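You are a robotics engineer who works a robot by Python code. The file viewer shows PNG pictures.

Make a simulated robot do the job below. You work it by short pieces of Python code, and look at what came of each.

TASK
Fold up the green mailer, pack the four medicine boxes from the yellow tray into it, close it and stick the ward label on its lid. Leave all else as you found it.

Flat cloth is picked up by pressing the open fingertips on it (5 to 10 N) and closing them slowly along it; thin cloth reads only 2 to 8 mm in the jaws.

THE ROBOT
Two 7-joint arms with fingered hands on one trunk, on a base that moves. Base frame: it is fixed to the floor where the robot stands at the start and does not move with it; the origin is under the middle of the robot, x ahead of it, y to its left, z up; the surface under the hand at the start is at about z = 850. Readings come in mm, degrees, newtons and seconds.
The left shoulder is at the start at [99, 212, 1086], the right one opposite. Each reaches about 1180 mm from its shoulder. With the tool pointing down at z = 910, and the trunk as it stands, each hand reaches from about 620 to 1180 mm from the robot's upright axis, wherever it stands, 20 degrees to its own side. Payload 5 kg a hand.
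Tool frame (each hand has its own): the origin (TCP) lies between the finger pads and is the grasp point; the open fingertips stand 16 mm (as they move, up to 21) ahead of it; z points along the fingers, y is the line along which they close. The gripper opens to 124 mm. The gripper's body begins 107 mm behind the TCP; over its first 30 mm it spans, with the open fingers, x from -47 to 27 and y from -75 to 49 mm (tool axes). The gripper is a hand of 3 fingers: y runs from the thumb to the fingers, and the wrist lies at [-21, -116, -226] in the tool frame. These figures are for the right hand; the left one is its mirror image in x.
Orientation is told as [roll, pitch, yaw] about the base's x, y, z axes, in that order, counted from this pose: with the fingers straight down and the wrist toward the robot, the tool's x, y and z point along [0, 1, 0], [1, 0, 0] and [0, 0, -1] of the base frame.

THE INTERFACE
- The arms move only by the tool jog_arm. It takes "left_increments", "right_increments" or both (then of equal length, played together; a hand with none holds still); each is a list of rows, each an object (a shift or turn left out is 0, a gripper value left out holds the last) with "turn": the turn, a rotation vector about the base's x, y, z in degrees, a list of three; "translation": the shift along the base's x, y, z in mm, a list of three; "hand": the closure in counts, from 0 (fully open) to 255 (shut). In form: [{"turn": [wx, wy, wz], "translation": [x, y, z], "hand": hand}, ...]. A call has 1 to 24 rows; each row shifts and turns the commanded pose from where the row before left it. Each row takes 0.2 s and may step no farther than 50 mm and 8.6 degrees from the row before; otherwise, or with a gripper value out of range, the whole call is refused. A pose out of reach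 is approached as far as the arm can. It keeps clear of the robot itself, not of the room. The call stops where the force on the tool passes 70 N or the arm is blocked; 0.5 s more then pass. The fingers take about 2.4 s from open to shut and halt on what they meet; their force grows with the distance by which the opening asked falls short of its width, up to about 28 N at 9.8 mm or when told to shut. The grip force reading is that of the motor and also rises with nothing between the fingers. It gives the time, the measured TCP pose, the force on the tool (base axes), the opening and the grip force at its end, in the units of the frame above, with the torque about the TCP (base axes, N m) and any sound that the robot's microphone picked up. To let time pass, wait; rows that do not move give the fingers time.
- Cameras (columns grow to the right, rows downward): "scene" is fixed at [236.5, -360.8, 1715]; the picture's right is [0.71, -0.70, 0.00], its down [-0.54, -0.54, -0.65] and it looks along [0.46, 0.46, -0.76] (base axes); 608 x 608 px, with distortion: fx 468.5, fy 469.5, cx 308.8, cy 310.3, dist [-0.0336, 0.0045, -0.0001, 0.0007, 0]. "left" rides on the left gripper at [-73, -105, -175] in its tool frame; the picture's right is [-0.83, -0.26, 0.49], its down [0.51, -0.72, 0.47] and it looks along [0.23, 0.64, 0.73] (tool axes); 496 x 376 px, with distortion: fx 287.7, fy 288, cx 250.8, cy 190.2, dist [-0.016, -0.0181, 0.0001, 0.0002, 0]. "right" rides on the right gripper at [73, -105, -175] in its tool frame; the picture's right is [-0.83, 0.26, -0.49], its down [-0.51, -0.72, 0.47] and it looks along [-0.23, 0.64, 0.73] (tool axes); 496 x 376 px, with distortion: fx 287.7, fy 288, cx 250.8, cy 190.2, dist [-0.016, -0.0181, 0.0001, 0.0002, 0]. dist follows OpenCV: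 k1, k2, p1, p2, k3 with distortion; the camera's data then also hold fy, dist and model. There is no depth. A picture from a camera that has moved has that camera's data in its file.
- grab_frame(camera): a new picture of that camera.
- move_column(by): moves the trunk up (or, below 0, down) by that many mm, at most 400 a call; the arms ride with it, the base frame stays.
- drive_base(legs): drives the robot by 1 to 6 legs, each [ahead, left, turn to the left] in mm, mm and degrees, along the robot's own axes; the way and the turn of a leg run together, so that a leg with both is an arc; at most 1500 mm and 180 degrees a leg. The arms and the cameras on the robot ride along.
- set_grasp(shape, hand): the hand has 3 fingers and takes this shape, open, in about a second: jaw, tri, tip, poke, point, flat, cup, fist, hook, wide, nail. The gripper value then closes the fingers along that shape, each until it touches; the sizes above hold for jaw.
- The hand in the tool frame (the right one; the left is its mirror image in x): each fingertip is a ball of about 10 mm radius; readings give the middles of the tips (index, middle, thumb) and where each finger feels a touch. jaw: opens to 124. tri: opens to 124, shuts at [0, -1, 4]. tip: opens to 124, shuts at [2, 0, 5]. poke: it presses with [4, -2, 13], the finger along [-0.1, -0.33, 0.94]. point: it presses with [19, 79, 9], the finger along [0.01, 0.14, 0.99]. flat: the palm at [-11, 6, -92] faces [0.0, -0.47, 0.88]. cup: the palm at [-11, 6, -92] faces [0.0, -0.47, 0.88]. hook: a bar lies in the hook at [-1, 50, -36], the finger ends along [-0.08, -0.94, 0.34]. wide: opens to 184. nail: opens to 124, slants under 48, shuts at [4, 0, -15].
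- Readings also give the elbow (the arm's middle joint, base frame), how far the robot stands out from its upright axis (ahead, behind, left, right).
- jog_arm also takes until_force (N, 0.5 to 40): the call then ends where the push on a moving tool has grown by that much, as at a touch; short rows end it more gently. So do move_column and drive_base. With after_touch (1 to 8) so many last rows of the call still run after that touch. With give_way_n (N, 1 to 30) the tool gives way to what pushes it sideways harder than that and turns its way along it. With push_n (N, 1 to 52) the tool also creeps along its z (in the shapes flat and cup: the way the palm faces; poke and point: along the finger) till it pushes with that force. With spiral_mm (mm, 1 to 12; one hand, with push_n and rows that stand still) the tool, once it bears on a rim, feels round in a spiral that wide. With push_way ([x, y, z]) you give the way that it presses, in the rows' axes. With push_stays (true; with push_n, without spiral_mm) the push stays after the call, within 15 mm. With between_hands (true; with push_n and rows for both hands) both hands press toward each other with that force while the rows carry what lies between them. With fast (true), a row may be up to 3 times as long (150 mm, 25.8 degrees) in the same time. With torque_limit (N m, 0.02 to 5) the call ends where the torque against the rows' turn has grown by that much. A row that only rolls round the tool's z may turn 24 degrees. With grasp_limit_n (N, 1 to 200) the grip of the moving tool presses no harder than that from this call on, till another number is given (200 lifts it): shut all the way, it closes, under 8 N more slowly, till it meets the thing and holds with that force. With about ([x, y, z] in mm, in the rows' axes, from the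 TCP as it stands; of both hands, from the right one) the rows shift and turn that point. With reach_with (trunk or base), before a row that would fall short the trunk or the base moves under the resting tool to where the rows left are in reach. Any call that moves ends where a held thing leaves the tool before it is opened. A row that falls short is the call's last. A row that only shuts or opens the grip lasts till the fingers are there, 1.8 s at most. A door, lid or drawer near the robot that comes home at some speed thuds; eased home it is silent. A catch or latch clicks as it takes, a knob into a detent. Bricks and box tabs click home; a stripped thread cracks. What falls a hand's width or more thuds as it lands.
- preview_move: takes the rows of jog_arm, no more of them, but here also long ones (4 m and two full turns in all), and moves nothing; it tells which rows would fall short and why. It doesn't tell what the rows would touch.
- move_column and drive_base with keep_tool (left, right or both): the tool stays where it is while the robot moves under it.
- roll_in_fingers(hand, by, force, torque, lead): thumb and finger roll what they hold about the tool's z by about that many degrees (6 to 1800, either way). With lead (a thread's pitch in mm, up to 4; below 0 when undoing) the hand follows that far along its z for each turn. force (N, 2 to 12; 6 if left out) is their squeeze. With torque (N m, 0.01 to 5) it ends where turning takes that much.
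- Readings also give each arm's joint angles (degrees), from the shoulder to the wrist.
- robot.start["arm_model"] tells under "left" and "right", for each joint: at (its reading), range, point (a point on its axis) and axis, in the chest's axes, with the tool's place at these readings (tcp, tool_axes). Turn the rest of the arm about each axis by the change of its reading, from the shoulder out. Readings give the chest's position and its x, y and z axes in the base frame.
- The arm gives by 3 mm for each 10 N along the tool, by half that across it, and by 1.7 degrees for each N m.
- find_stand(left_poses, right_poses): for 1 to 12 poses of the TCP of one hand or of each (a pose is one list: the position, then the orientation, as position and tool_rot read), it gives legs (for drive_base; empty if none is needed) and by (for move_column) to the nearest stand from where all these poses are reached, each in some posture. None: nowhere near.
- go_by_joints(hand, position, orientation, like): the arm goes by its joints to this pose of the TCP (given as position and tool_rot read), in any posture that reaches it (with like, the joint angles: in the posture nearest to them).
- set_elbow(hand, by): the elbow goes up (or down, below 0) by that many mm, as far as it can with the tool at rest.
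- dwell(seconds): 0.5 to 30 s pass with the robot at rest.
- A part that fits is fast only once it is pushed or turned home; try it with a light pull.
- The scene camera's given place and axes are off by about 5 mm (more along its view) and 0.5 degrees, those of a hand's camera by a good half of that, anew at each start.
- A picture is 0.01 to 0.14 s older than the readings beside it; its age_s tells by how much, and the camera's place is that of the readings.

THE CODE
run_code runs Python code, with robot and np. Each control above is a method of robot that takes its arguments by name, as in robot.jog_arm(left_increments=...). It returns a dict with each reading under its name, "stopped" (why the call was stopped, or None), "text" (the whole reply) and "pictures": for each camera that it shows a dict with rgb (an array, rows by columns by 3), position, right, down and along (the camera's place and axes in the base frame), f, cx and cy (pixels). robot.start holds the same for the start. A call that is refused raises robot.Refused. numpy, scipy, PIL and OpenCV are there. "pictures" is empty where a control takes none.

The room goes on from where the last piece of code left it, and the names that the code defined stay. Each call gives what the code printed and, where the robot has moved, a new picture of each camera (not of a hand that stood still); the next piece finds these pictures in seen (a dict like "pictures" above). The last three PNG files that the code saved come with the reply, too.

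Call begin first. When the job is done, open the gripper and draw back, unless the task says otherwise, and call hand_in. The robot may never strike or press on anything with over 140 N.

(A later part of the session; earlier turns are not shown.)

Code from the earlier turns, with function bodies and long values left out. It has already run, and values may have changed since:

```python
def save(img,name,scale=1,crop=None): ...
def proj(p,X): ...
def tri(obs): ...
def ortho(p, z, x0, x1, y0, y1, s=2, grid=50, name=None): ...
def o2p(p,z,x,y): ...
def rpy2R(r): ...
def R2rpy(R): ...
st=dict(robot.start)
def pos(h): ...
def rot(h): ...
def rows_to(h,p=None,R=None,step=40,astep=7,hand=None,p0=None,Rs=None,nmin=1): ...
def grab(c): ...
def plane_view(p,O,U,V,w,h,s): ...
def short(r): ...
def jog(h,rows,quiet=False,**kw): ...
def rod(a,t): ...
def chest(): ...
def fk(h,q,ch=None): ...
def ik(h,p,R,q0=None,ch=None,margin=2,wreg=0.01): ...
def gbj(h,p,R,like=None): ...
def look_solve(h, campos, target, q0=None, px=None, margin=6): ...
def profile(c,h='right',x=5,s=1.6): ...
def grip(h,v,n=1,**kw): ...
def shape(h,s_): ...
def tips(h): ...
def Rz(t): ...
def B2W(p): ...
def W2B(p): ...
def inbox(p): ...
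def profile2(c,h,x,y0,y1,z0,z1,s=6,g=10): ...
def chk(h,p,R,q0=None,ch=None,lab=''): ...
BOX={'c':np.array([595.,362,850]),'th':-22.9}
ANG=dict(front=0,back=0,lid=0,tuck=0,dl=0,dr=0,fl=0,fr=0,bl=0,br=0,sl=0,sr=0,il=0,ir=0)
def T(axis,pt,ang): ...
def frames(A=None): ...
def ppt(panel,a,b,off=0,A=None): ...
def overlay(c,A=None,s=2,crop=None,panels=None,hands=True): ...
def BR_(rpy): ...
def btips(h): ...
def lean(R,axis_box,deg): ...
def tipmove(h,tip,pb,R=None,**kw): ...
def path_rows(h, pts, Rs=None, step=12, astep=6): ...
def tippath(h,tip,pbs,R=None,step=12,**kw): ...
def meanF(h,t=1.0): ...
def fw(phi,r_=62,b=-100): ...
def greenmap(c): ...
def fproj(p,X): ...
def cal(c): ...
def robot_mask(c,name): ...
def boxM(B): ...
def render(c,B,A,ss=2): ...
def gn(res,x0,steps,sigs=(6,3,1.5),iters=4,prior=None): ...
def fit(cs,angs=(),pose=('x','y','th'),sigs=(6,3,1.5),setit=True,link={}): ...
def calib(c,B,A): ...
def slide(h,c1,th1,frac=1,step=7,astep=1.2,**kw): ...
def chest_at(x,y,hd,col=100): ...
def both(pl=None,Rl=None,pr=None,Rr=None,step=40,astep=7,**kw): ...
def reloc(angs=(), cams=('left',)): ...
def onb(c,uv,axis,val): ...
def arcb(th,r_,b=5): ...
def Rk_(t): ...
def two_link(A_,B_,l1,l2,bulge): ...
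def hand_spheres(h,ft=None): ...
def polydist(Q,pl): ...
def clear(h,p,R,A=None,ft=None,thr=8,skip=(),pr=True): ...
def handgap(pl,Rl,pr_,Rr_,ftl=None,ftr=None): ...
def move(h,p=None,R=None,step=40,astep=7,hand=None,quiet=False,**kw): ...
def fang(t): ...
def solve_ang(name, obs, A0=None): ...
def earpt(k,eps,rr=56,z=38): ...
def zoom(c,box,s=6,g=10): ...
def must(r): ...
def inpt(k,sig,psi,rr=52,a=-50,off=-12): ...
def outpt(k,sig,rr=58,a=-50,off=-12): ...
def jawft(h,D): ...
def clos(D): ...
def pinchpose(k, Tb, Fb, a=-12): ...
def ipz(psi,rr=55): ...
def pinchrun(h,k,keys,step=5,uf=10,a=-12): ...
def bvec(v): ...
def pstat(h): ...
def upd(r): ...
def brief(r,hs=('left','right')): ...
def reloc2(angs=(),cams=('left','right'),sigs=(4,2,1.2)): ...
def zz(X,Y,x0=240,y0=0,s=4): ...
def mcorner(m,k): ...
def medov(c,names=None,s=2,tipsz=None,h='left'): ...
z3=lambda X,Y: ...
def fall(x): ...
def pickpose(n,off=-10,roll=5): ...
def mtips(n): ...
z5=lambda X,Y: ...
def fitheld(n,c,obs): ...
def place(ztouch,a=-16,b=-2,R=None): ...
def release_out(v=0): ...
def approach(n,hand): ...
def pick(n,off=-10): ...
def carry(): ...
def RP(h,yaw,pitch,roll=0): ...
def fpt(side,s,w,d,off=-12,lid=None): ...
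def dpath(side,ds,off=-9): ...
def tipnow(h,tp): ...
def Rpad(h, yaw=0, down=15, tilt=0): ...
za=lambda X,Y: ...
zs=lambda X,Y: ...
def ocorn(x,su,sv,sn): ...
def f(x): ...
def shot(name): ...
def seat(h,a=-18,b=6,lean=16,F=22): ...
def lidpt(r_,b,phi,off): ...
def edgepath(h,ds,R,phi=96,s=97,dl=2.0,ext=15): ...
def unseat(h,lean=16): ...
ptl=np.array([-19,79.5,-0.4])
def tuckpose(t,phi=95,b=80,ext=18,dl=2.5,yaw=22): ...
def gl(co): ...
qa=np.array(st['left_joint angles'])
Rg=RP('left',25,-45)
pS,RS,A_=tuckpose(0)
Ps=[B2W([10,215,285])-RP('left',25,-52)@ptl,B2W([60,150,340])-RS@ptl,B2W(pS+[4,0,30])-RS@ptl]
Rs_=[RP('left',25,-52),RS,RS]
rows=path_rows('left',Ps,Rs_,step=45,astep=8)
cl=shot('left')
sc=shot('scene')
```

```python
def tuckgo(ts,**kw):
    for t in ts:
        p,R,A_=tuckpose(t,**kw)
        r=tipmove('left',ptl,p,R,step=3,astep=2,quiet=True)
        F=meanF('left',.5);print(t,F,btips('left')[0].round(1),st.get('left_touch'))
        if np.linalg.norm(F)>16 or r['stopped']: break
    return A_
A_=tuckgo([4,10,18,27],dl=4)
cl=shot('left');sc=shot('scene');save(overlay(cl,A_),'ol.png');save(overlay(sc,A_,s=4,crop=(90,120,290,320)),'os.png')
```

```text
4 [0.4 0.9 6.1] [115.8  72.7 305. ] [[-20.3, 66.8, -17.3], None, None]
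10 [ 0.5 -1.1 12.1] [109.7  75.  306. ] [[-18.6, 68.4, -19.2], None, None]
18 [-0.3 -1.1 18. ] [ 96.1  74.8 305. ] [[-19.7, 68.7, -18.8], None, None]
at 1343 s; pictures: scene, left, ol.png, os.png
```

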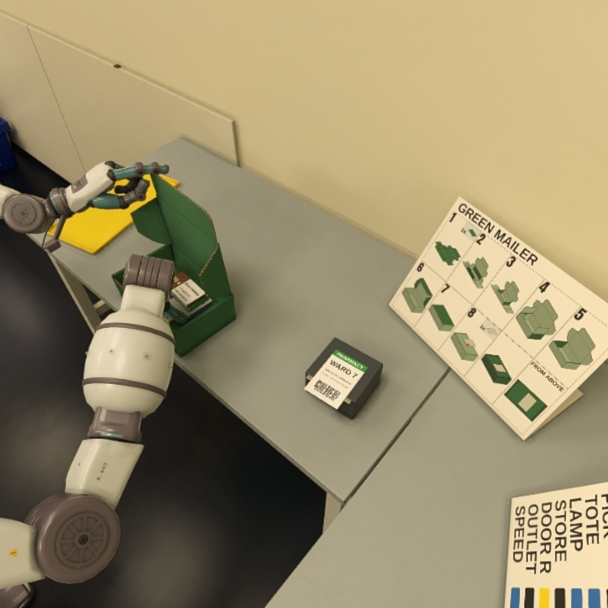

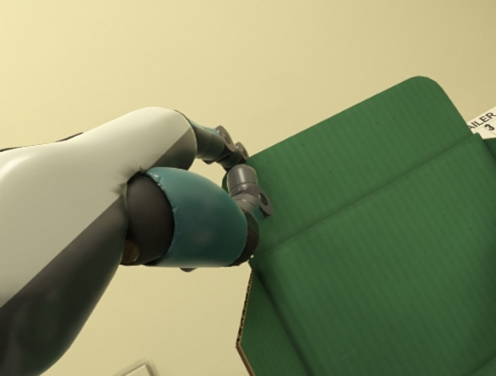

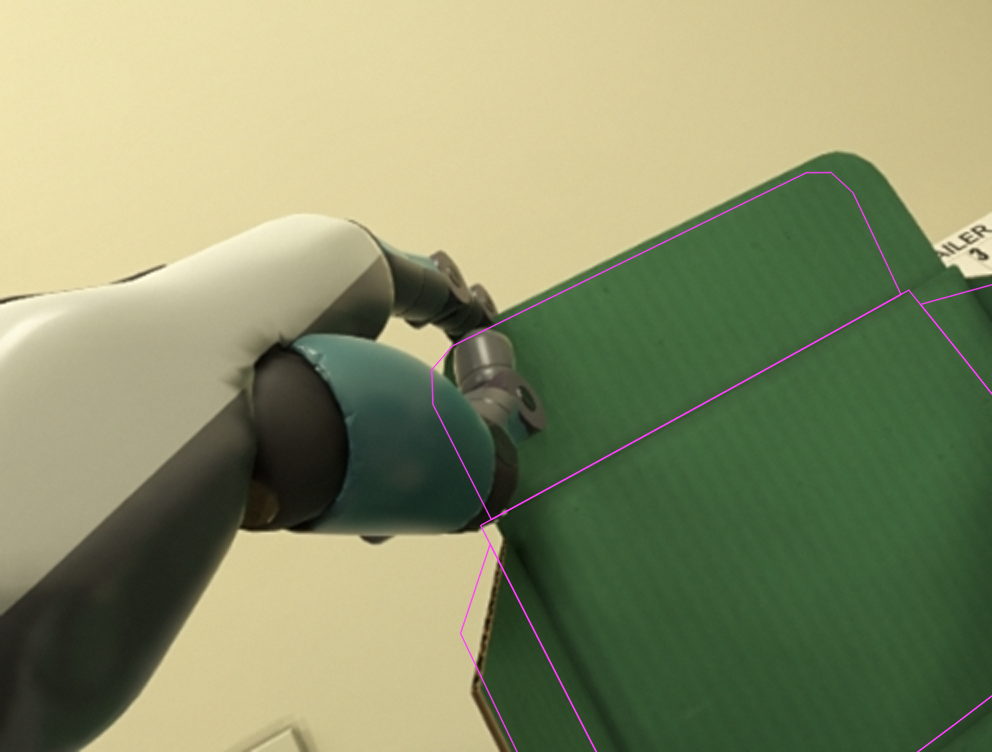

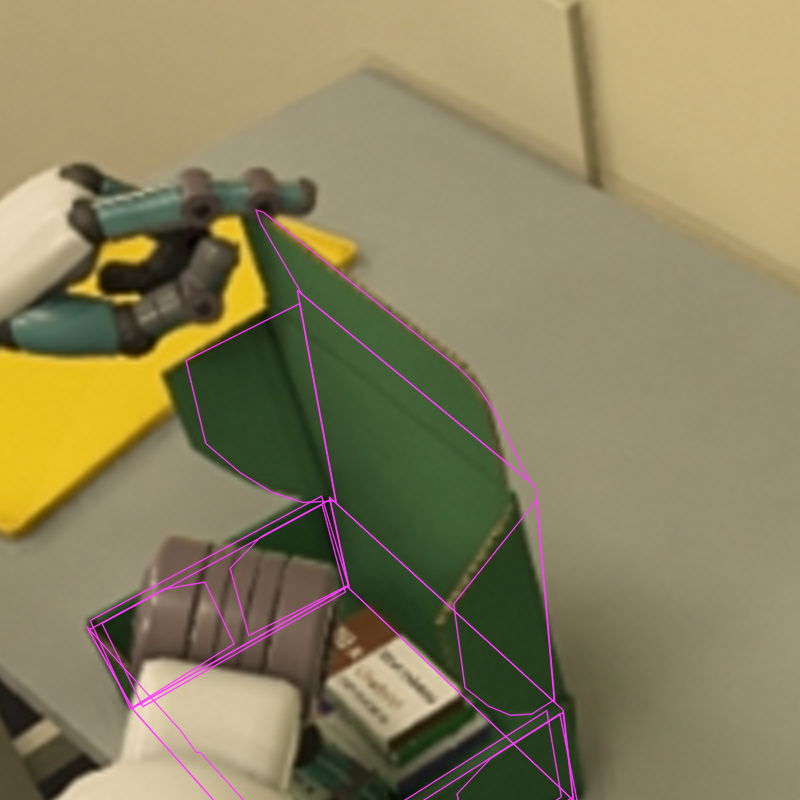

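```python
R=rot('left');p=btips('left')[0]
tipmove('left',ptl,p+[0,0,25],R,step=5,quiet=True)
tipmove('left',ptl,[10,95,345],RP('left',15,-58),step=20,quiet=True)
shape('left','jaw')
grip('left',int(clos(88)),4,grasp_limit_n=200)
print(st['left_fingertips'],st['left_joint angles'])
cl=shot('left');sc=shot('scene')
fit([cl],['lid','tuck'],pose=('y',),sigs=(4,2,1.2))
save(overlay(cl),'ol.png');save(overlay(sc,s=4,crop=(90,120,290,320)),'os.png')
```

```text
[[-9.0, 43.7, 5.5], [14.9, 42.6, 5.0], [-0.6, -45.9, 3.9]] [130.5, 51.7, -123.1, 118.4, 153.2, 54.5, -56.9]
fit {'y': 388.6, 'lid': 7.1, 'tuck': -17.1} 255.5
at 1352 s; pictures: scene, left, ol.png, os.png
```

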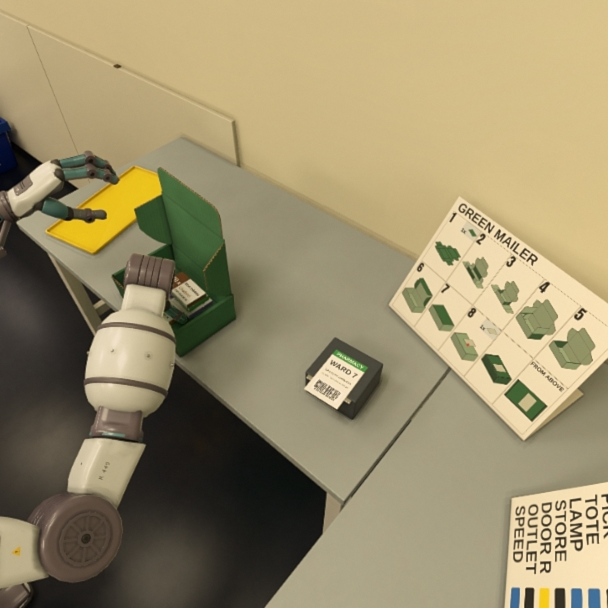

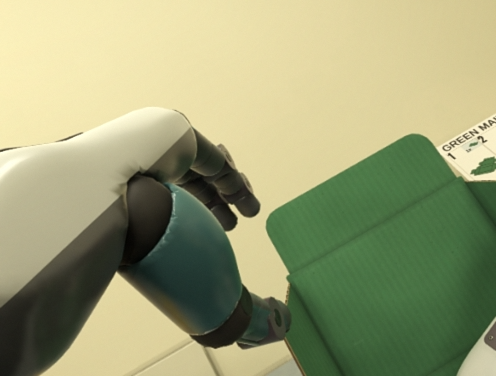

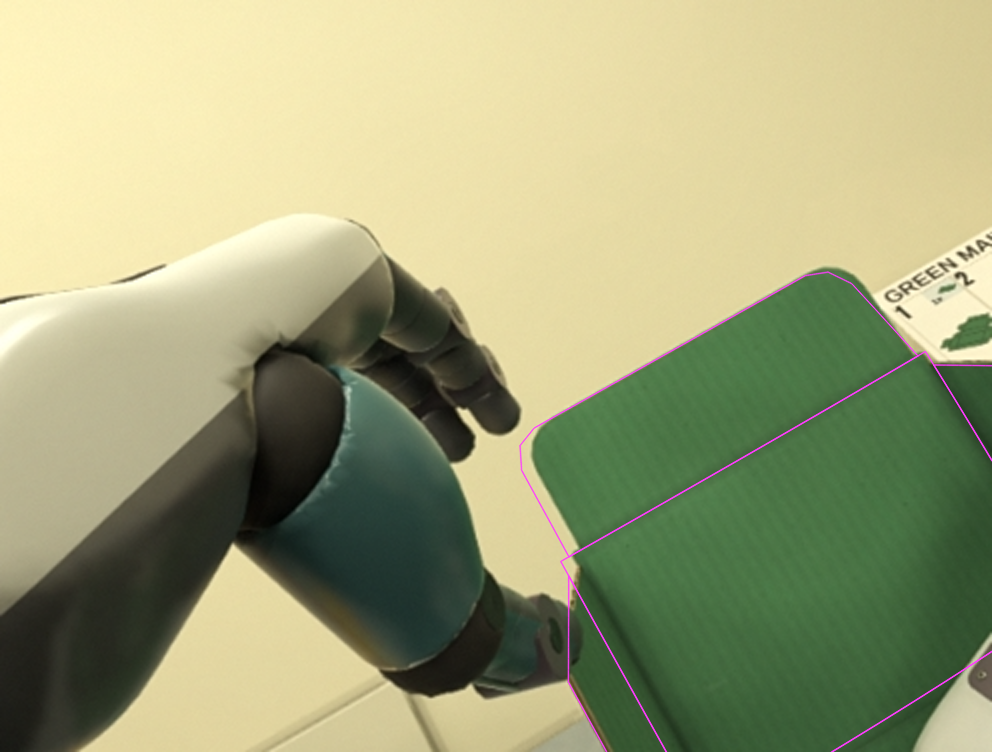

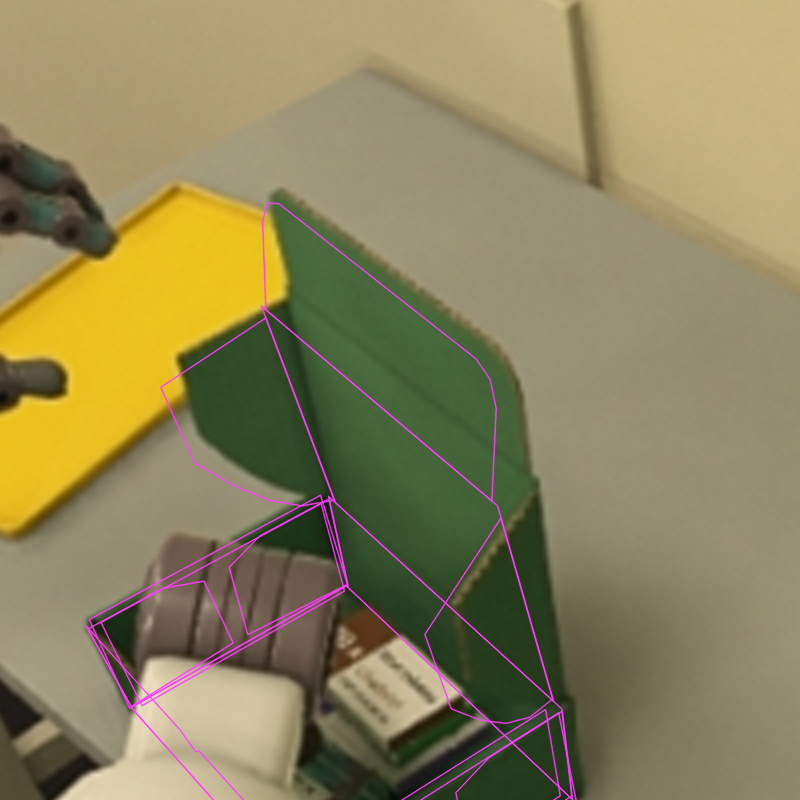

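```python
BOX['c'][:2]=[526,385];ANG['lid']=-0.5;ANG['tuck']=2
def thumbv(D): return np.array([-0.5,-D/2-1.2,3.7])
Tt=lidpt(146,52,95,13);print(Tt)
Rj=RP('left',10,-60)
for pb in (Tt+[-50,10,40],Tt+[-8,0,32],Tt):
    P=B2W(pb)-Rj@thumbv(89);clear('left',P,Rj,thr=12);print(handgap(P,Rj,pos('right'),rot('right')))
tipmove('left',thumbv(89),Tt+[-55,15,42],Rj,step=20,quiet=True)
tipmove('left',thumbv(89),Tt+[-9,0,34],Rj,step=12,quiet=True)
r=tipmove('left',thumbv(89),Tt+[-4,0,0],Rj,step=5,until_force=2)
r=tipmove('left',thumbv(89),Tt,Rj,step=5,quiet=True)
pstat('left');print(st.get('left_touch'),st['left_joint angles'])
def jawgo(seq):
    for D,pit in seq:
        R=RP('left',10,pit);P=B2W(Tt)-R@thumbv(D)
        rows=rows_to('left',P,R,step=3,astep=2.5);n=len(rows);c0=jawgo.c;c1=clos(D)
        for i,rw in enumerate(rows): rw['hand']=int(round(c0+(c1-c0)*(i+1)/n))
        jawgo.c=c1
        r=jog('left',rows,quiet=True);F=meanF('left',.5)
        print(D,pit,F,btips('left').round().tolist(),st.get('left_touch'),st['left_grasp_force'])
        if np.linalg.norm(F)>12 or r['stopped']: break
jawgo.c=clos(88)
jawgo([(78,-61),(70,-63),(64,-66)])
cl=shot('left');sc=shot('scene');save(overlay(cl),'ol.png');save(overlay(sc,s=4,crop=(90,120,290,320)),'os.png')
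```

```text
[ 83.6  52.  224.9]
left [ 53.  59. 306.] {}
(89, 'cam', 'wrist')
left [ 95.  49. 298.] {'tuck:thumbT': 7}
(60, 'cam', 'wrist')
left [103.  49. 266.] {'lid:thumbT': -2, 'tuck:thumbT': 0, 'tuck:middleT': 12, 'tuck:indexT': 3}
(46, 'cam', 'wrist')
L: p[ 624.4  435.7 1115.2] r[ -0.5 -59.9  -9.7] F[ 0.  -0.7  0. ] w68.0 g0.0 | 
   F [ 0.2 -0.1 -0.3] tcp [104.3  48.8 267. ] tips [[129.0, 35.0, 302.0], [133.0, 59.0, 302.0], [85.0, 51.0, 225.0]] g 0.1 w 68.0
None [125.3, 33.5, -119.3, 97.5, 158.8, 57.4, -54.8]
78 -61 [ 0.3 -0.1  0.8] [[120.0, 37.0, 293.0], [124.0, 61.0, 293.0], [81.0, 52.0, 226.0]] [[-11.5, 38.9, -18.2], None, None] 0.1
70 -63 [-0.6 -0.7  8.2] [[114.0, 38.0, 291.0], [116.0, 63.0, 288.0], [88.0, 52.0, 238.0]] [[-10.5, 36.2, -21.4], None, [6.1, -25.6, 13.5]] 1.6
64 -66 [-0.6 -0.1  8.6] [[110.0, 39.0, 289.0], [111.0, 62.0, 282.0], [84.0, 52.0, 228.0]] [[-10.8, 40.4, -27.0], None, [8.2, -31.4, 15.1]] 4.0
at 1367 s; pictures: scene, left, ol.png, os.png
```

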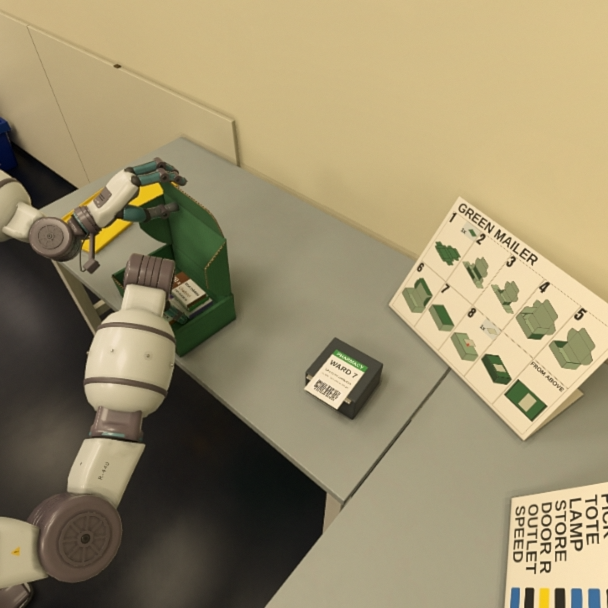

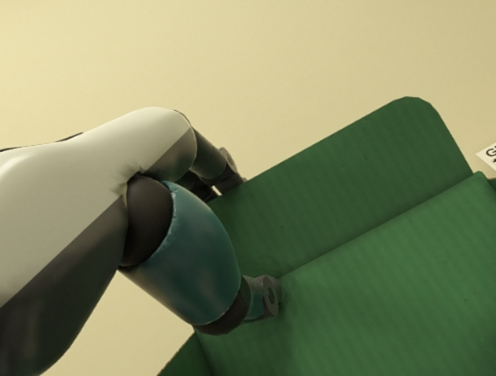

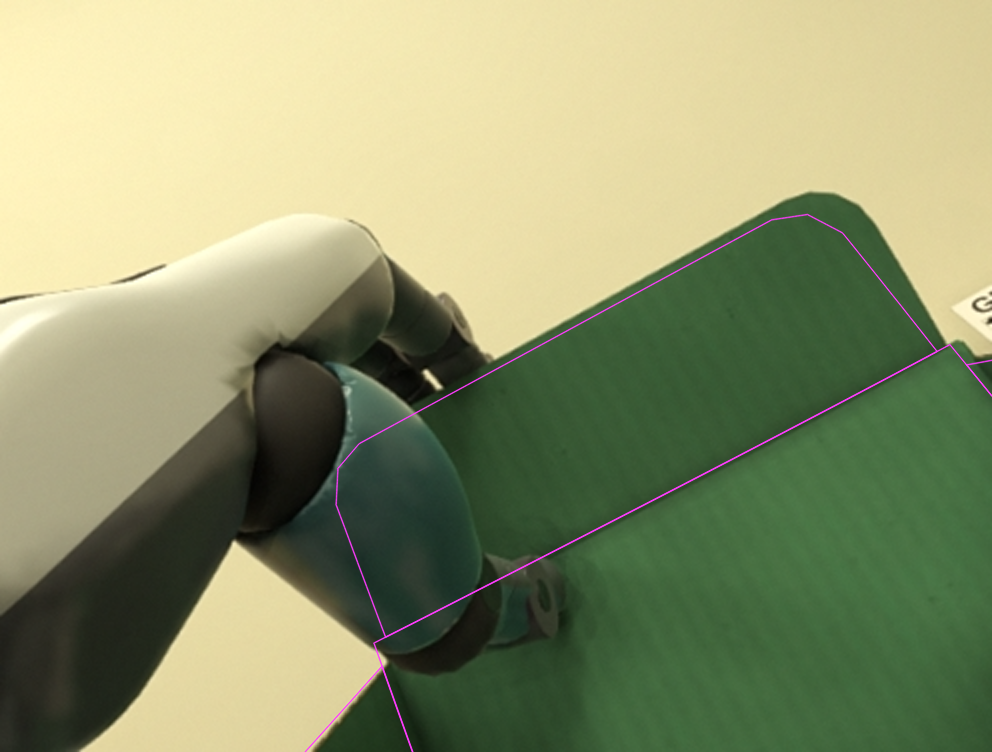

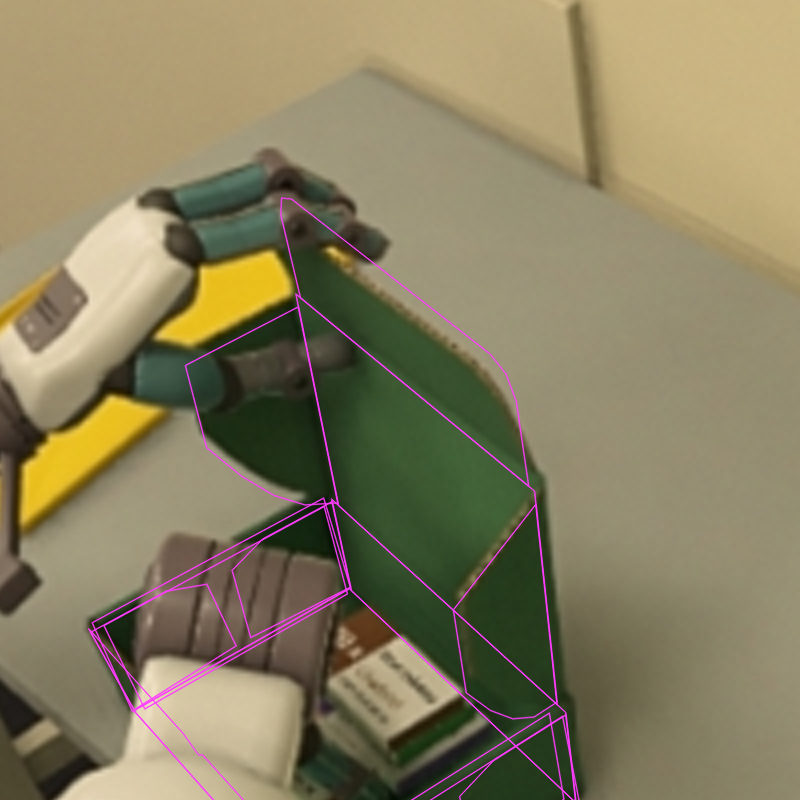

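```python
for D,pit in ((60,-74),(55,-82),(46,-86)):
    R=RP('left',10,pit);P=B2W(Tt)-R@thumbv(D);print(handgap(P,R,pos('right'),rot('right'),ftl=jawft('left',D)))
jawgo([(60,-73),(55,-80),(46,-82)])
cl=shot('left');sc=shot('scene');A_={'tuck':42,'lid':-1.5};save(overlay(cl,A_),'ol.png');save(overlay(sc,A_,s=4,crop=(90,120,290,320)),'os.png');print(st['left_joint angles'])
```

```text
(35, 'cam', 'root')
(21, 'cam', 'palm')
(10, 'cam', 'palm')
60 -73 [-1.5 -1.4  6.9] [[102.0, 39.0, 288.0], [102.0, 62.0, 281.0], [83.0, 49.0, 233.0]] [[-11.0, 37.7, -28.3], None, [7.6, -25.9, 13.3]] 5.4
55 -80 [-1.6 -1.9  5.2] [[93.0, 43.0, 278.0], [97.0, 67.0, 274.0], [82.0, 54.0, 229.0]] [[-11.6, 36.3, -32.6], None, [8.1, -22.7, 14.3]] 1.2
46 -82 [-1.7 -1.1  0.3] [[90.0, 42.0, 271.0], [94.0, 67.0, 268.0], [85.0, 53.0, 234.0]] [[-12.0, 30.7, -35.1], None, [1.0, -7.1, 7.4]] 3.2
[114.2, 31.8, -119.2, 92.2, 131.0, 75.5, -43.0]
at 1375 s; pictures: scene, left, ol.png, os.png
```

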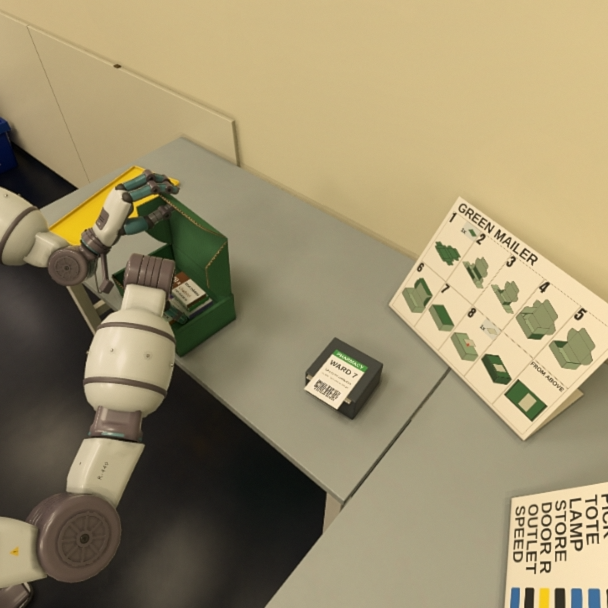

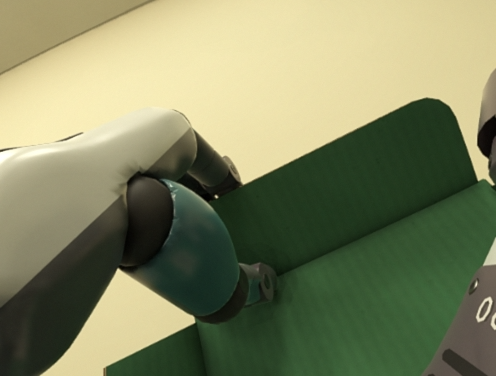

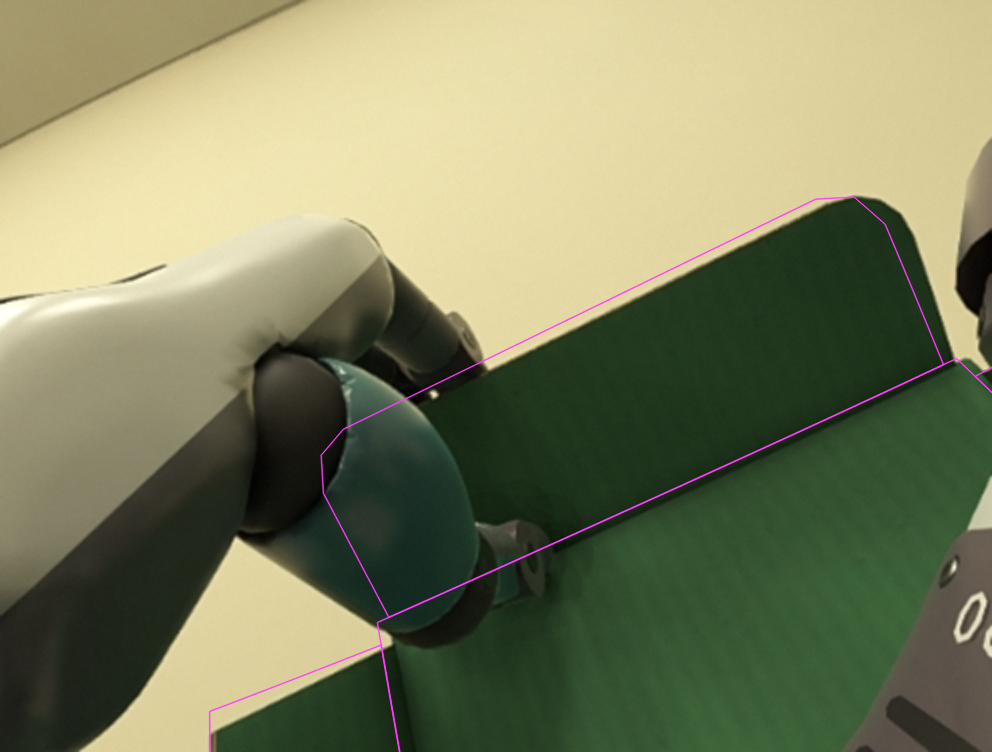

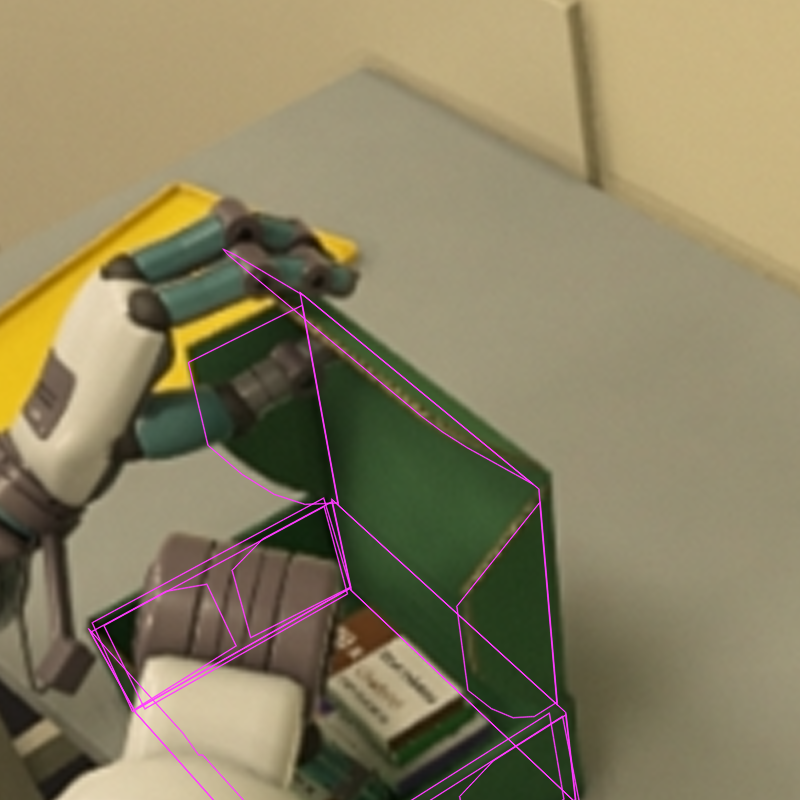

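```python
jawgo([(62,-76),(88,-68)])
tipmove('left',thumbv(89),Tt+[-14,4,14],RP('left',12,-64),step=6,quiet=True)
tipmove('left',thumbv(89),Tt+[-100,40,35],RP('left',20,-62),step=15,quiet=True)
shape('left','point');upd(robot.dwell(seconds=1))
sc=shot('scene');cl=shot('left');ANG['tuck']=28;ANG['lid']=-2
fit([cl,sc],['lid','tuck'],pose=(),sigs=(4,2,1.2))
save(overlay(cl),'ol.png');save(overlay(sc,s=4,crop=(90,120,290,320)),'os.png');print(st['left_fingertips'])
```

```text
62 -76 [-0.2 -0.3  0.7] [[100.0, 43.0, 282.0], [103.0, 66.0, 280.0], [87.0, 54.0, 227.0]] [[-11.8, 32.9, -31.4], None, None] 0.7
88 -68 [0.1 0.1 0.1] [[116.0, 38.0, 307.0], [119.0, 61.0, 308.0], [83.0, 51.0, 226.0]] None 0.1
fit {'lid': -2.8, 'tuck': 38.0} 1919.6
[[-17.9, 78.0, -0.4], [14.5, -8.1, -69.3], [-24.0, 36.5, -32.8]]
at 1388 s; pictures: scene, left, ol.png, os.png
```

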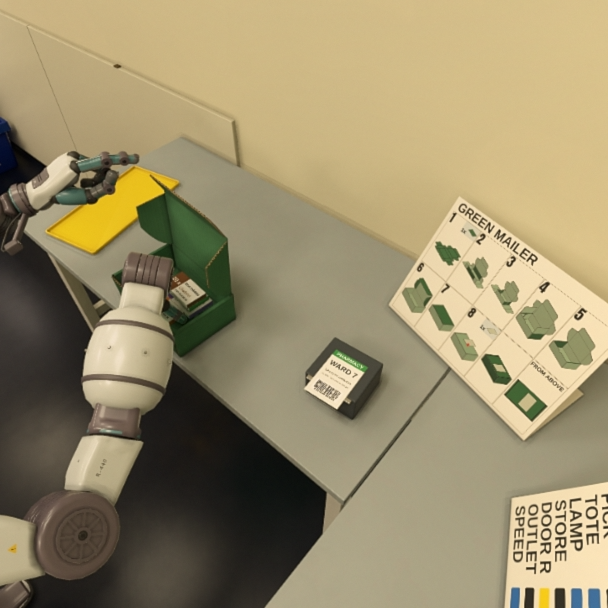

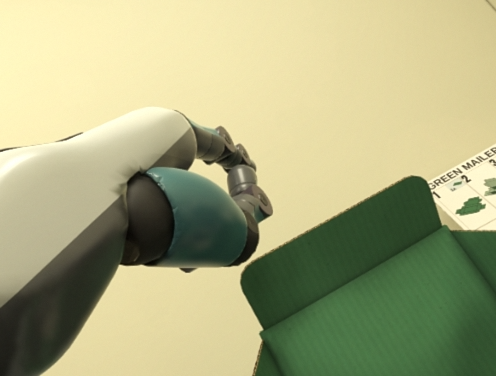

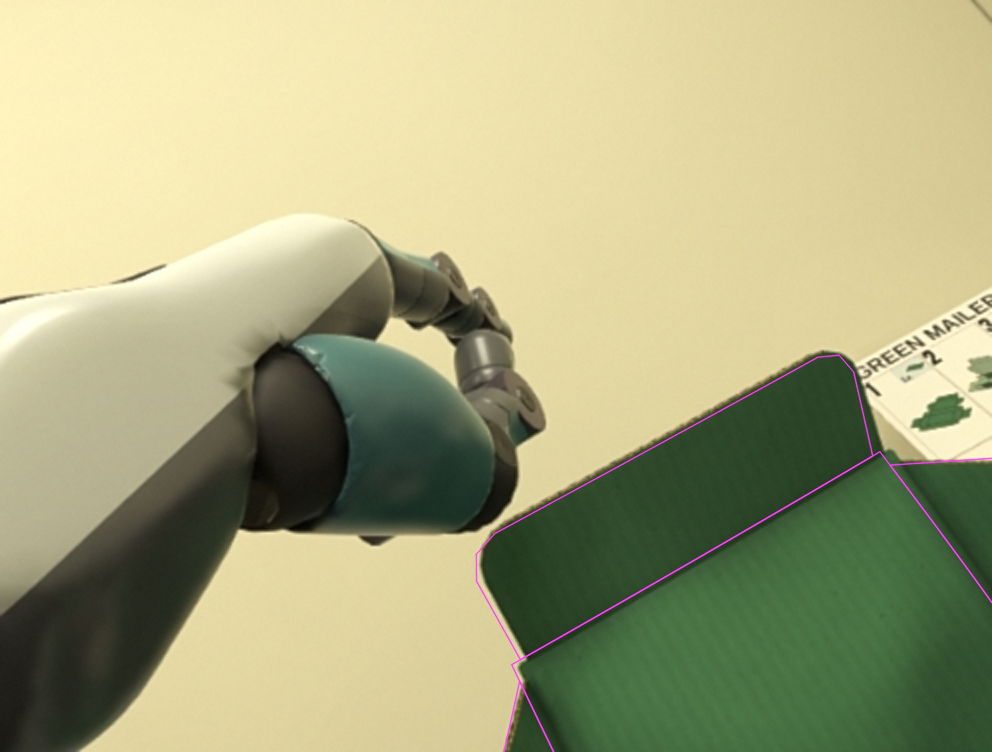

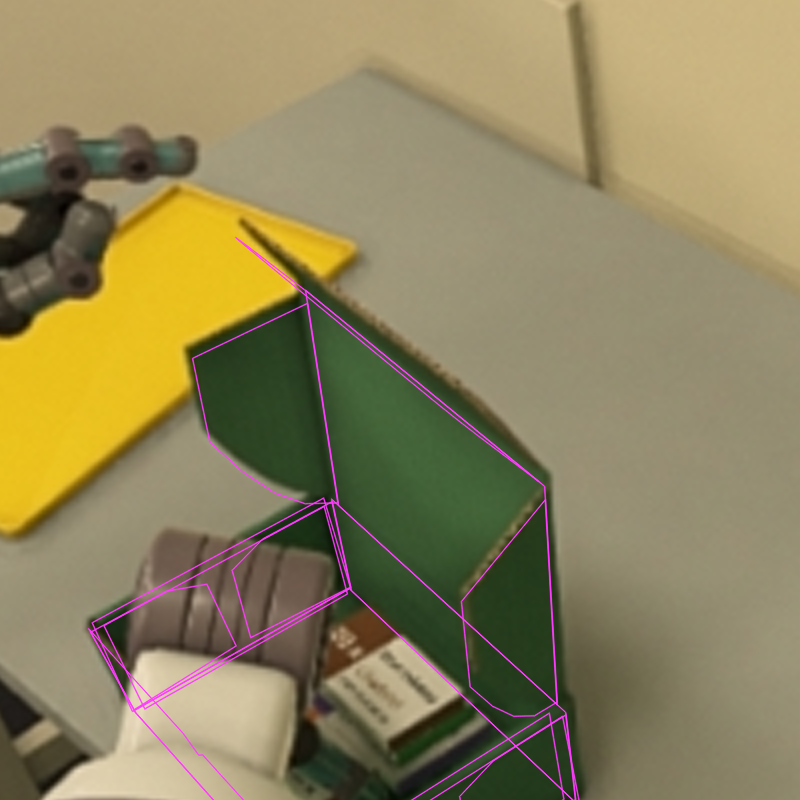

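```python
print(W2B(pos('right')),R2rpy(rot('right')),btips('right').round().tolist(),meanF('right',.5),st.get('right_touch'))
p,R,A_=tuckpose(35,phi=96,b=76)
for t in (80,103):
    p_,R_,_=tuckpose(t,phi=96,b=76);print(handgap(B2W(p_)-R_@ptl,R_,pos('right'),rot('right')))
tipmove('left',ptl,p+[-5,3,32],R,step=20,quiet=True)
tipmove('left',ptl,p+[2,0,9],R,step=8,quiet=True)
A_=tuckgo([35,43,52,62,72,82,91,100],phi=96,b=76,dl=2)
cl=shot('left');sc=shot('scene');save(overlay(cl,A_),'ol.png');save(overlay(sc,A_,s=4,crop=(90,120,290,320)),'os.png');print(st['left_joint angles'])
```

```text
[-18.8  20.9  16.3] [-20.3  -0.3  91.5] [[-27.0, 92.0, 10.0], [-5.0, 93.0, 17.0], [-19.0, -48.0, 14.0]] [-1.3  4.6 22.5] [[13.7, 77.4, 11.1], None, [6.2, -79.8, 10.6]]
(32, 'thumb', 'palm')
(15, 'thumb', 'middle')
35 [-0.8  0.8  4.2] [ 83.4  70.1 296.5] [[-20.4, 67.5, -14.0], None, None]
43 [-0.5  0.5  4.9] [ 74.9  70.7 290.5] [[-20.3, 67.3, -12.6], None, None]
52 [-1.3  1.4  5.2] [ 67.3  68.9 283.3] [[-19.1, 67.5, -13.2], None, None]
62 [-1.2  1.   4. ] [ 57.9  71.2 273. ] [[-19.3, 68.1, -14.0], None, None]
72 [-1.1  1.6  3. ] [ 52.1  70.  260.6] [[-17.6, 67.7, -14.0], None, None]
82 [-0.7  1.6  2.4] [ 48.9  67.9 254.8] [[-20.3, 69.8, -0.6], None, None]
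91 [-1.1 -0.5  3.2] [ 46.   68.4 243.5] [[-19.1, 70.7, 1.6], None, None]
100 [-1.4 -1.   3. ] [ 45.3  69.1 234.5] [[-17.5, 70.0, 3.0], None, None]
[110.3, 42.5, -120.1, 97.6, 119.0, 61.3, -33.6]
at 1410 s; pictures: scene, left, ol.png, os.png
```

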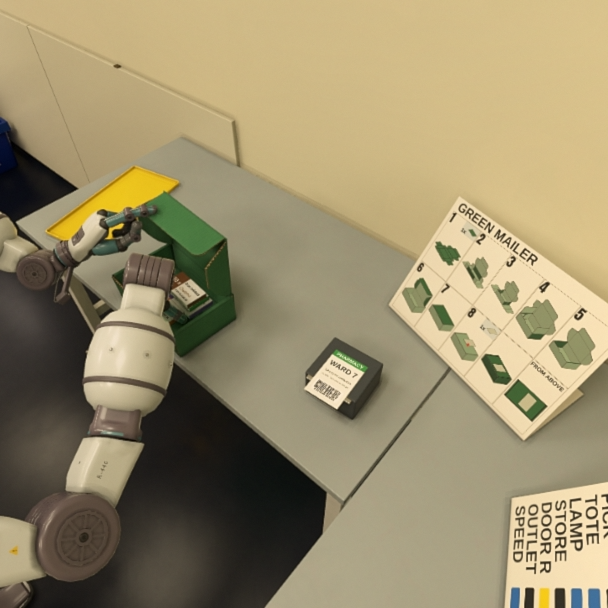

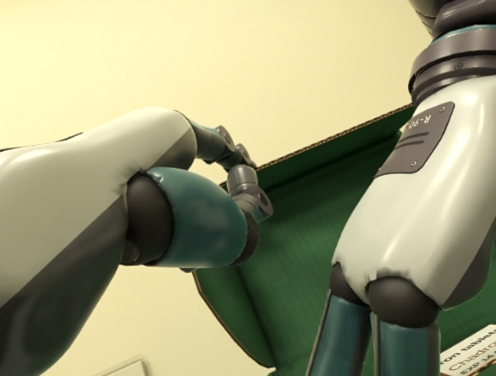

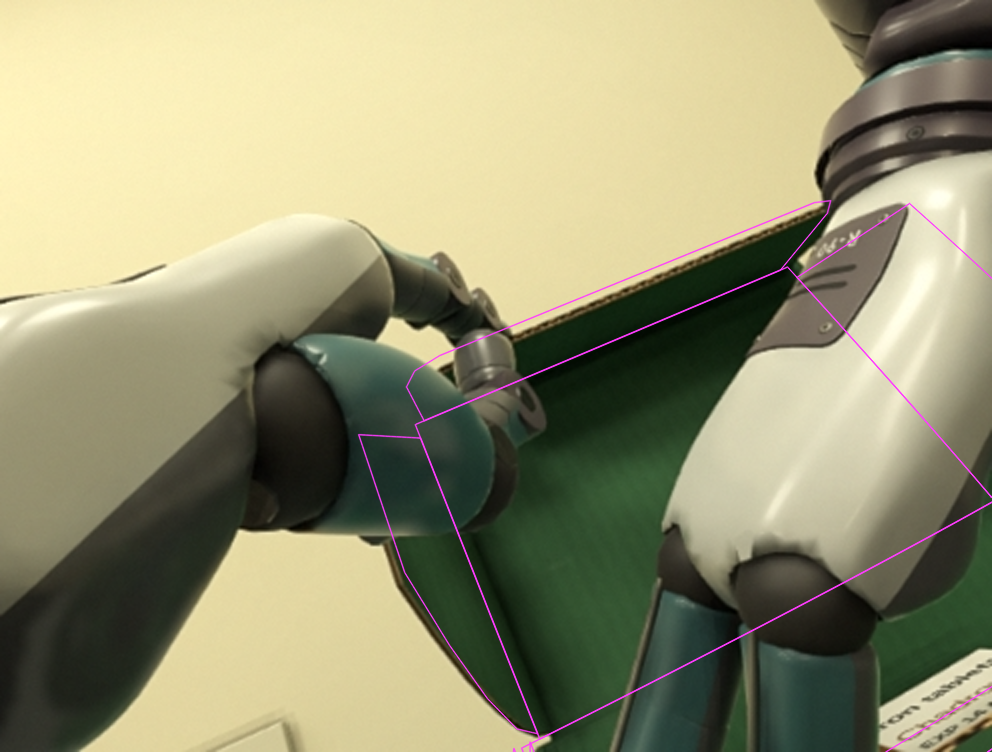

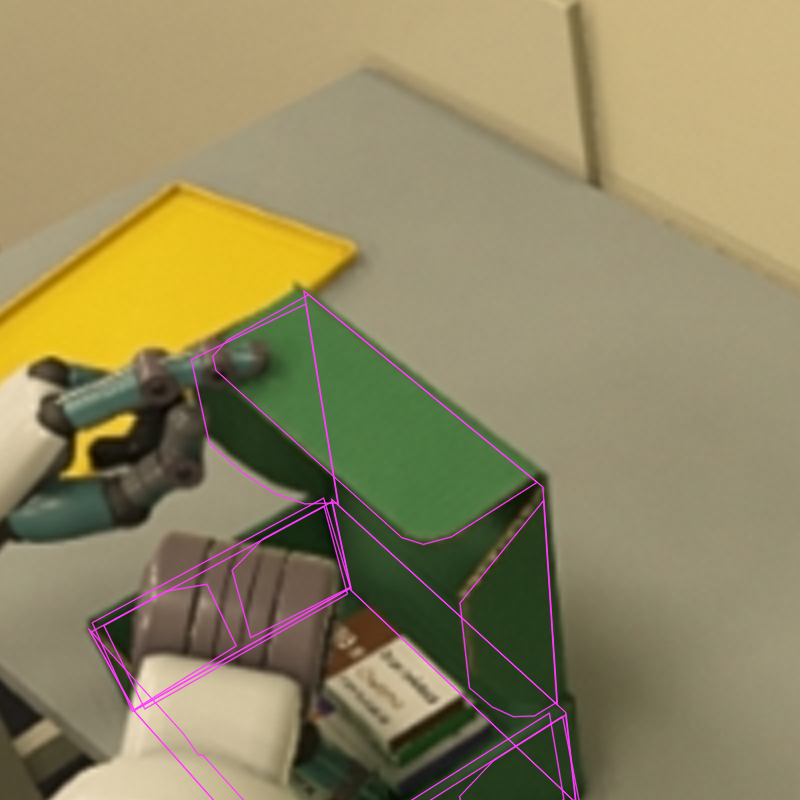

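```python
for t in (85,68):
    p,R,A_=tuckpose(t,phi=96,b=76);tipmove('left',ptl,p,R,step=6,quiet=True)
tipmove('left',ptl,p+[-10,5,22],R,step=10,quiet=True)
tipmove('left',ptl,[-50,230,290],RP('left',30,-60),step=25,quiet=True)
unseat('right',20)
move('right',B2W([-120,-150,150]),RP('right',70,-10,15),step=30,quiet=True)
move('right',B2W([-120,-300,170]),RP('right',55,-35,0),step=30,quiet=True)
shape('right','point')
ANG['tuck']=75
cr=shot('right');sc=shot('scene');cl=shot('left')
fit([cr,sc],['lid','tuck'],pose=(),sigs=(4,2,1.2))
save(overlay(cr),'or.png');save(overlay(sc,s=4,crop=(90,160,290,360)),'os.png')
qa=np.array(st['left_joint angles']);print(qa,st['right_joint angles'])
for yaw,pit in ((30,-60),(30,-48),(45,-40),(55,-35),(70,-30)):
    Rg=RP('left',yaw,pit);qa=chk('left',B2W([-50,260,250])-Rg@ptl,Rg,q0=qa)
```

```text
fit {'lid': -5.1, 'tuck': 80.1} 1978.9
[ 120.4   71.2 -120.   111.1   99.5   32.4  -15.8] [43.1, 45.5, -0.7, 105.2, 95.8, -60.3, -41.6]
 left [ 449.8  680.8 1031. ] [  0.  -60.  -29.7] q [ 118.   72. -122.  108.   92.   35.   -9.] err 0.0 0.0 elb [ -94. 1023. 1255.] wr [ 240.  825. 1043.]
 left [ 438.1  687.4 1040.7] [  0.  -48.  -29.7] q [ 126.   75. -123.  111.  101.   18.  -16.] err 0.0 0.0 elb [-120. 1032. 1273.] wr [ 236.  827. 1105.]
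 left [ 444.9  700.9 1048.6] [  0.  -40.  -44.7] q [ 145.   67. -143.  100.   39.   23.   51.] err 0.0 0.0 elb [ -82. 1012. 1340.] wr [ 294.  880. 1147.]
 left [ 452.6  708.7 1054.1] [ -0.  -35.  -54.7] q [ 145.   63. -143.   92.   19.   35.   70.] err 0.0 0.0 elb [ -52.  995. 1358.] wr [ 341.  904. 1172.]
 left [ 468.6  715.7 1059.9] [ -0.  -30.  -69.7] q [ 142.   54. -143.   77.   13.   55.   74.] err 0.0 0.0 elb [   9.  955. 1373.] wr [ 415.  923. 1197.]
at 1427 s; pictures: scene, right, left, or.png, os.png
```

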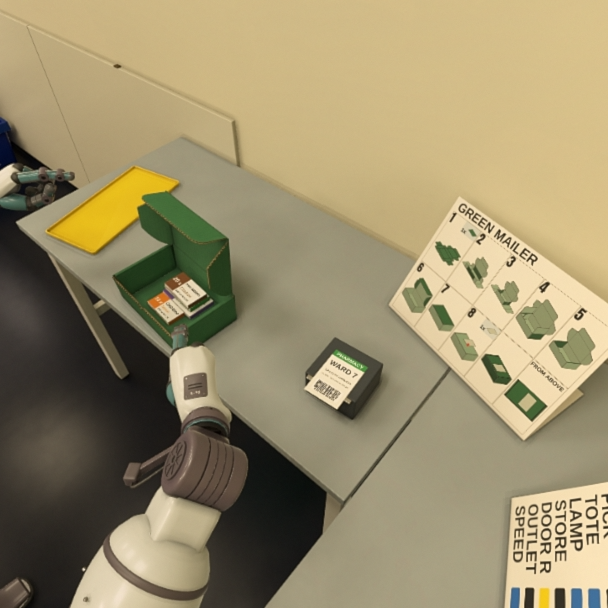

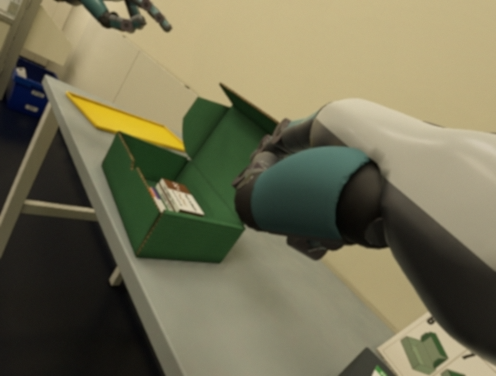

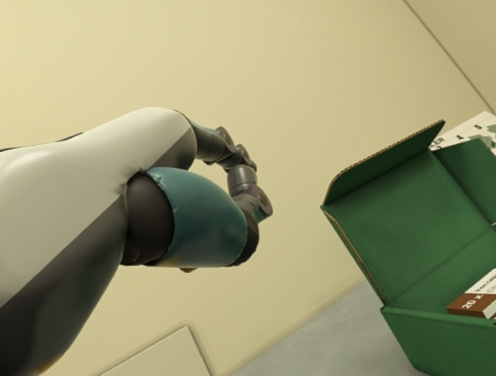

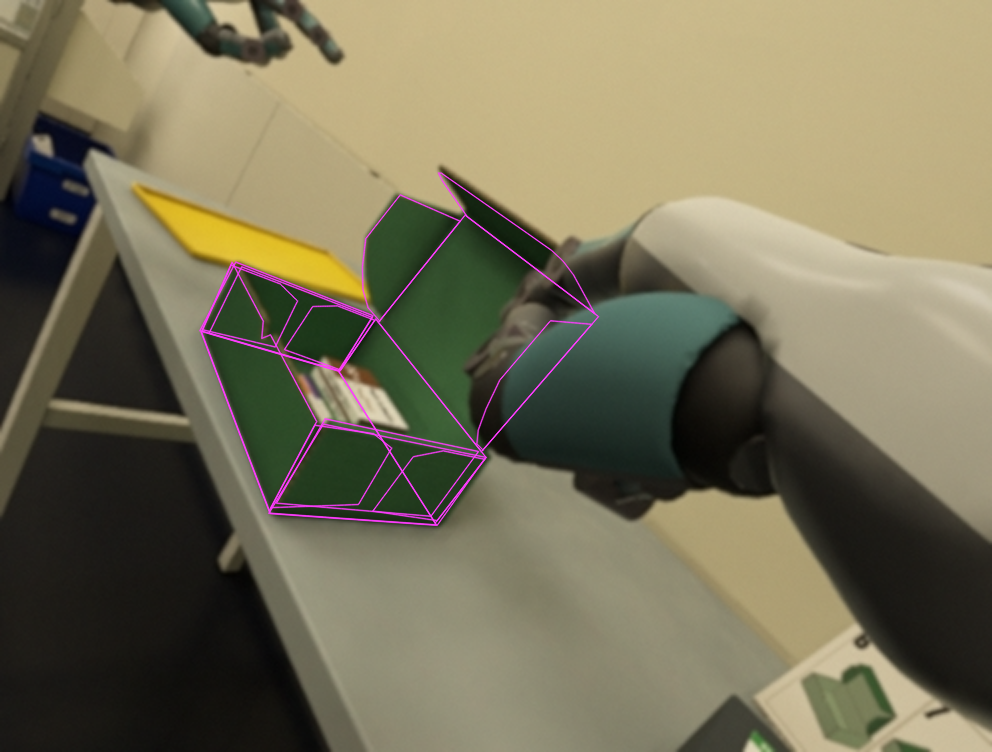

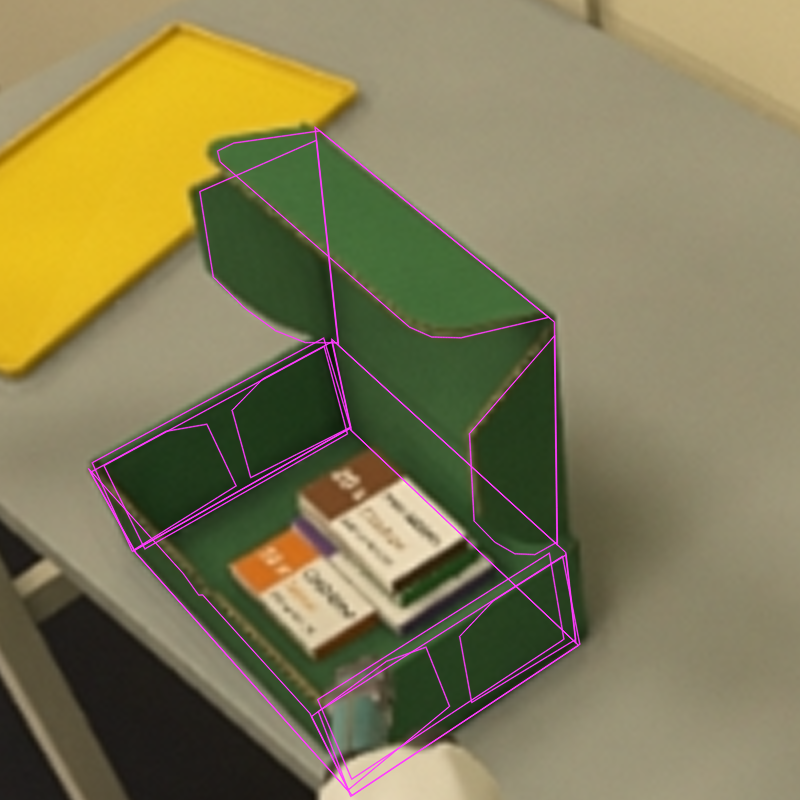

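```python
qa=np.array(st['left_joint angles'])
Rg=RP('left',55,-35);Pg=B2W([-110,290,260])-Rg@ptl
qb=chk('left',Pg,Rg,q0=[85,62,-55,105,100,-50,-35])
for u in np.linspace(0,1,7):
    P_,R_,J=fk('left',qa+(qb-qa)*u);S_,Rr_,N_=hand_spheres('left');Wd=S_@R_.T+P_;Bd=np.array([W2B(w) for w in Wd])
    print(round(u,2),W2B(P_).round(),'min z',round((Bd[:,2]-Rr_).min()),'min b',round((Bd[:,1]-Rr_).min()),'max a',round((Bd[:,0]+Rr_).max()),'elb',J[3].round())
```

```text
left [ 392.5  738.4 1064.1] [ -0.  -35.  -54.7] q [ 62.  72. -36.  99. 134. -44. -62.] err 0.0 0.0 elb [-152. 1026. 1151.] wr [ 280.  934. 1182.]
0.0 [-72. 265. 220.] min z 175 min b 219 max a -39 elb [ -90. 1022. 1263.]
0.17 [-55. 271. 202.] min z 190 min b 219 max a -14 elb [ -91. 1021. 1240.]
0.33 [-49. 280. 189.] min z 198 min b 223 max a -4 elb [ -95. 1021. 1218.]
0.5 [-56. 293. 182.] min z 198 min b 231 max a -9 elb [-104. 1022. 1198.]
0.67 [-72. 308. 184.] min z 205 min b 242 max a -27 elb [-117. 1023. 1179.]
0.83 [-98. 329. 195.] min z 218 min b 258 max a -58 elb [-133. 1024. 1163.]
1.0 [-132.  354.  214.] min z 236 min b 280 max a -101 elb [-152. 1026. 1151.]
at 1427 s; pictures: none, as the robot has not moved
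```

```python
r=gbj('left',Pg,Rg,like=qb);print(st['left_joint angles'],st['left_elbow'])
tipmove('left',ptl,[-100,240,190],RP('left',55,-35),step=30,quiet=True)
print(st['left_joint angles'],st['left_elbow'])
ANG['tuck']=78
sc,cc=reloc2(['lid','tuck','dl','dr'])
save(overlay(sc,s=4,crop=(90,160,290,360)),'os.png');save(overlay(cc[0]),'ol.png');save(overlay(cc[1]),'or.png')
```

```text
L: p[ 392.1  737.  1064.6] r[  0.2 -35.1 -54.8] F[0.8 0.4 0.6] w0.0 g0.1 | 
[59.9, 71.3, -32.1, 98.6, 132.1, -44.9, -60.9] [-156.0, 1019.7, 1141.3]
[57.0, 65.8, -34.3, 99.2, 126.9, -40.1, -61.7] [-135.5, 1006.5, 1097.3]
fit {'x': 527.4, 'y': 385.8, 'th': -1.1, 'lid': -5.3, 'tuck': 81.8, 'dl': 52.7, 'dr': 52.2} 695.2
fit {'x': 527.4, 'y': 385.2, 'th': 1.0} 1588.0
OD {'d': array([7.2, 8.6, 0. ]), 'th': np.float64(-0.4835229280488835)}
at 1432 s; pictures: scene, right, left, os.png, ol.png, or.png
```

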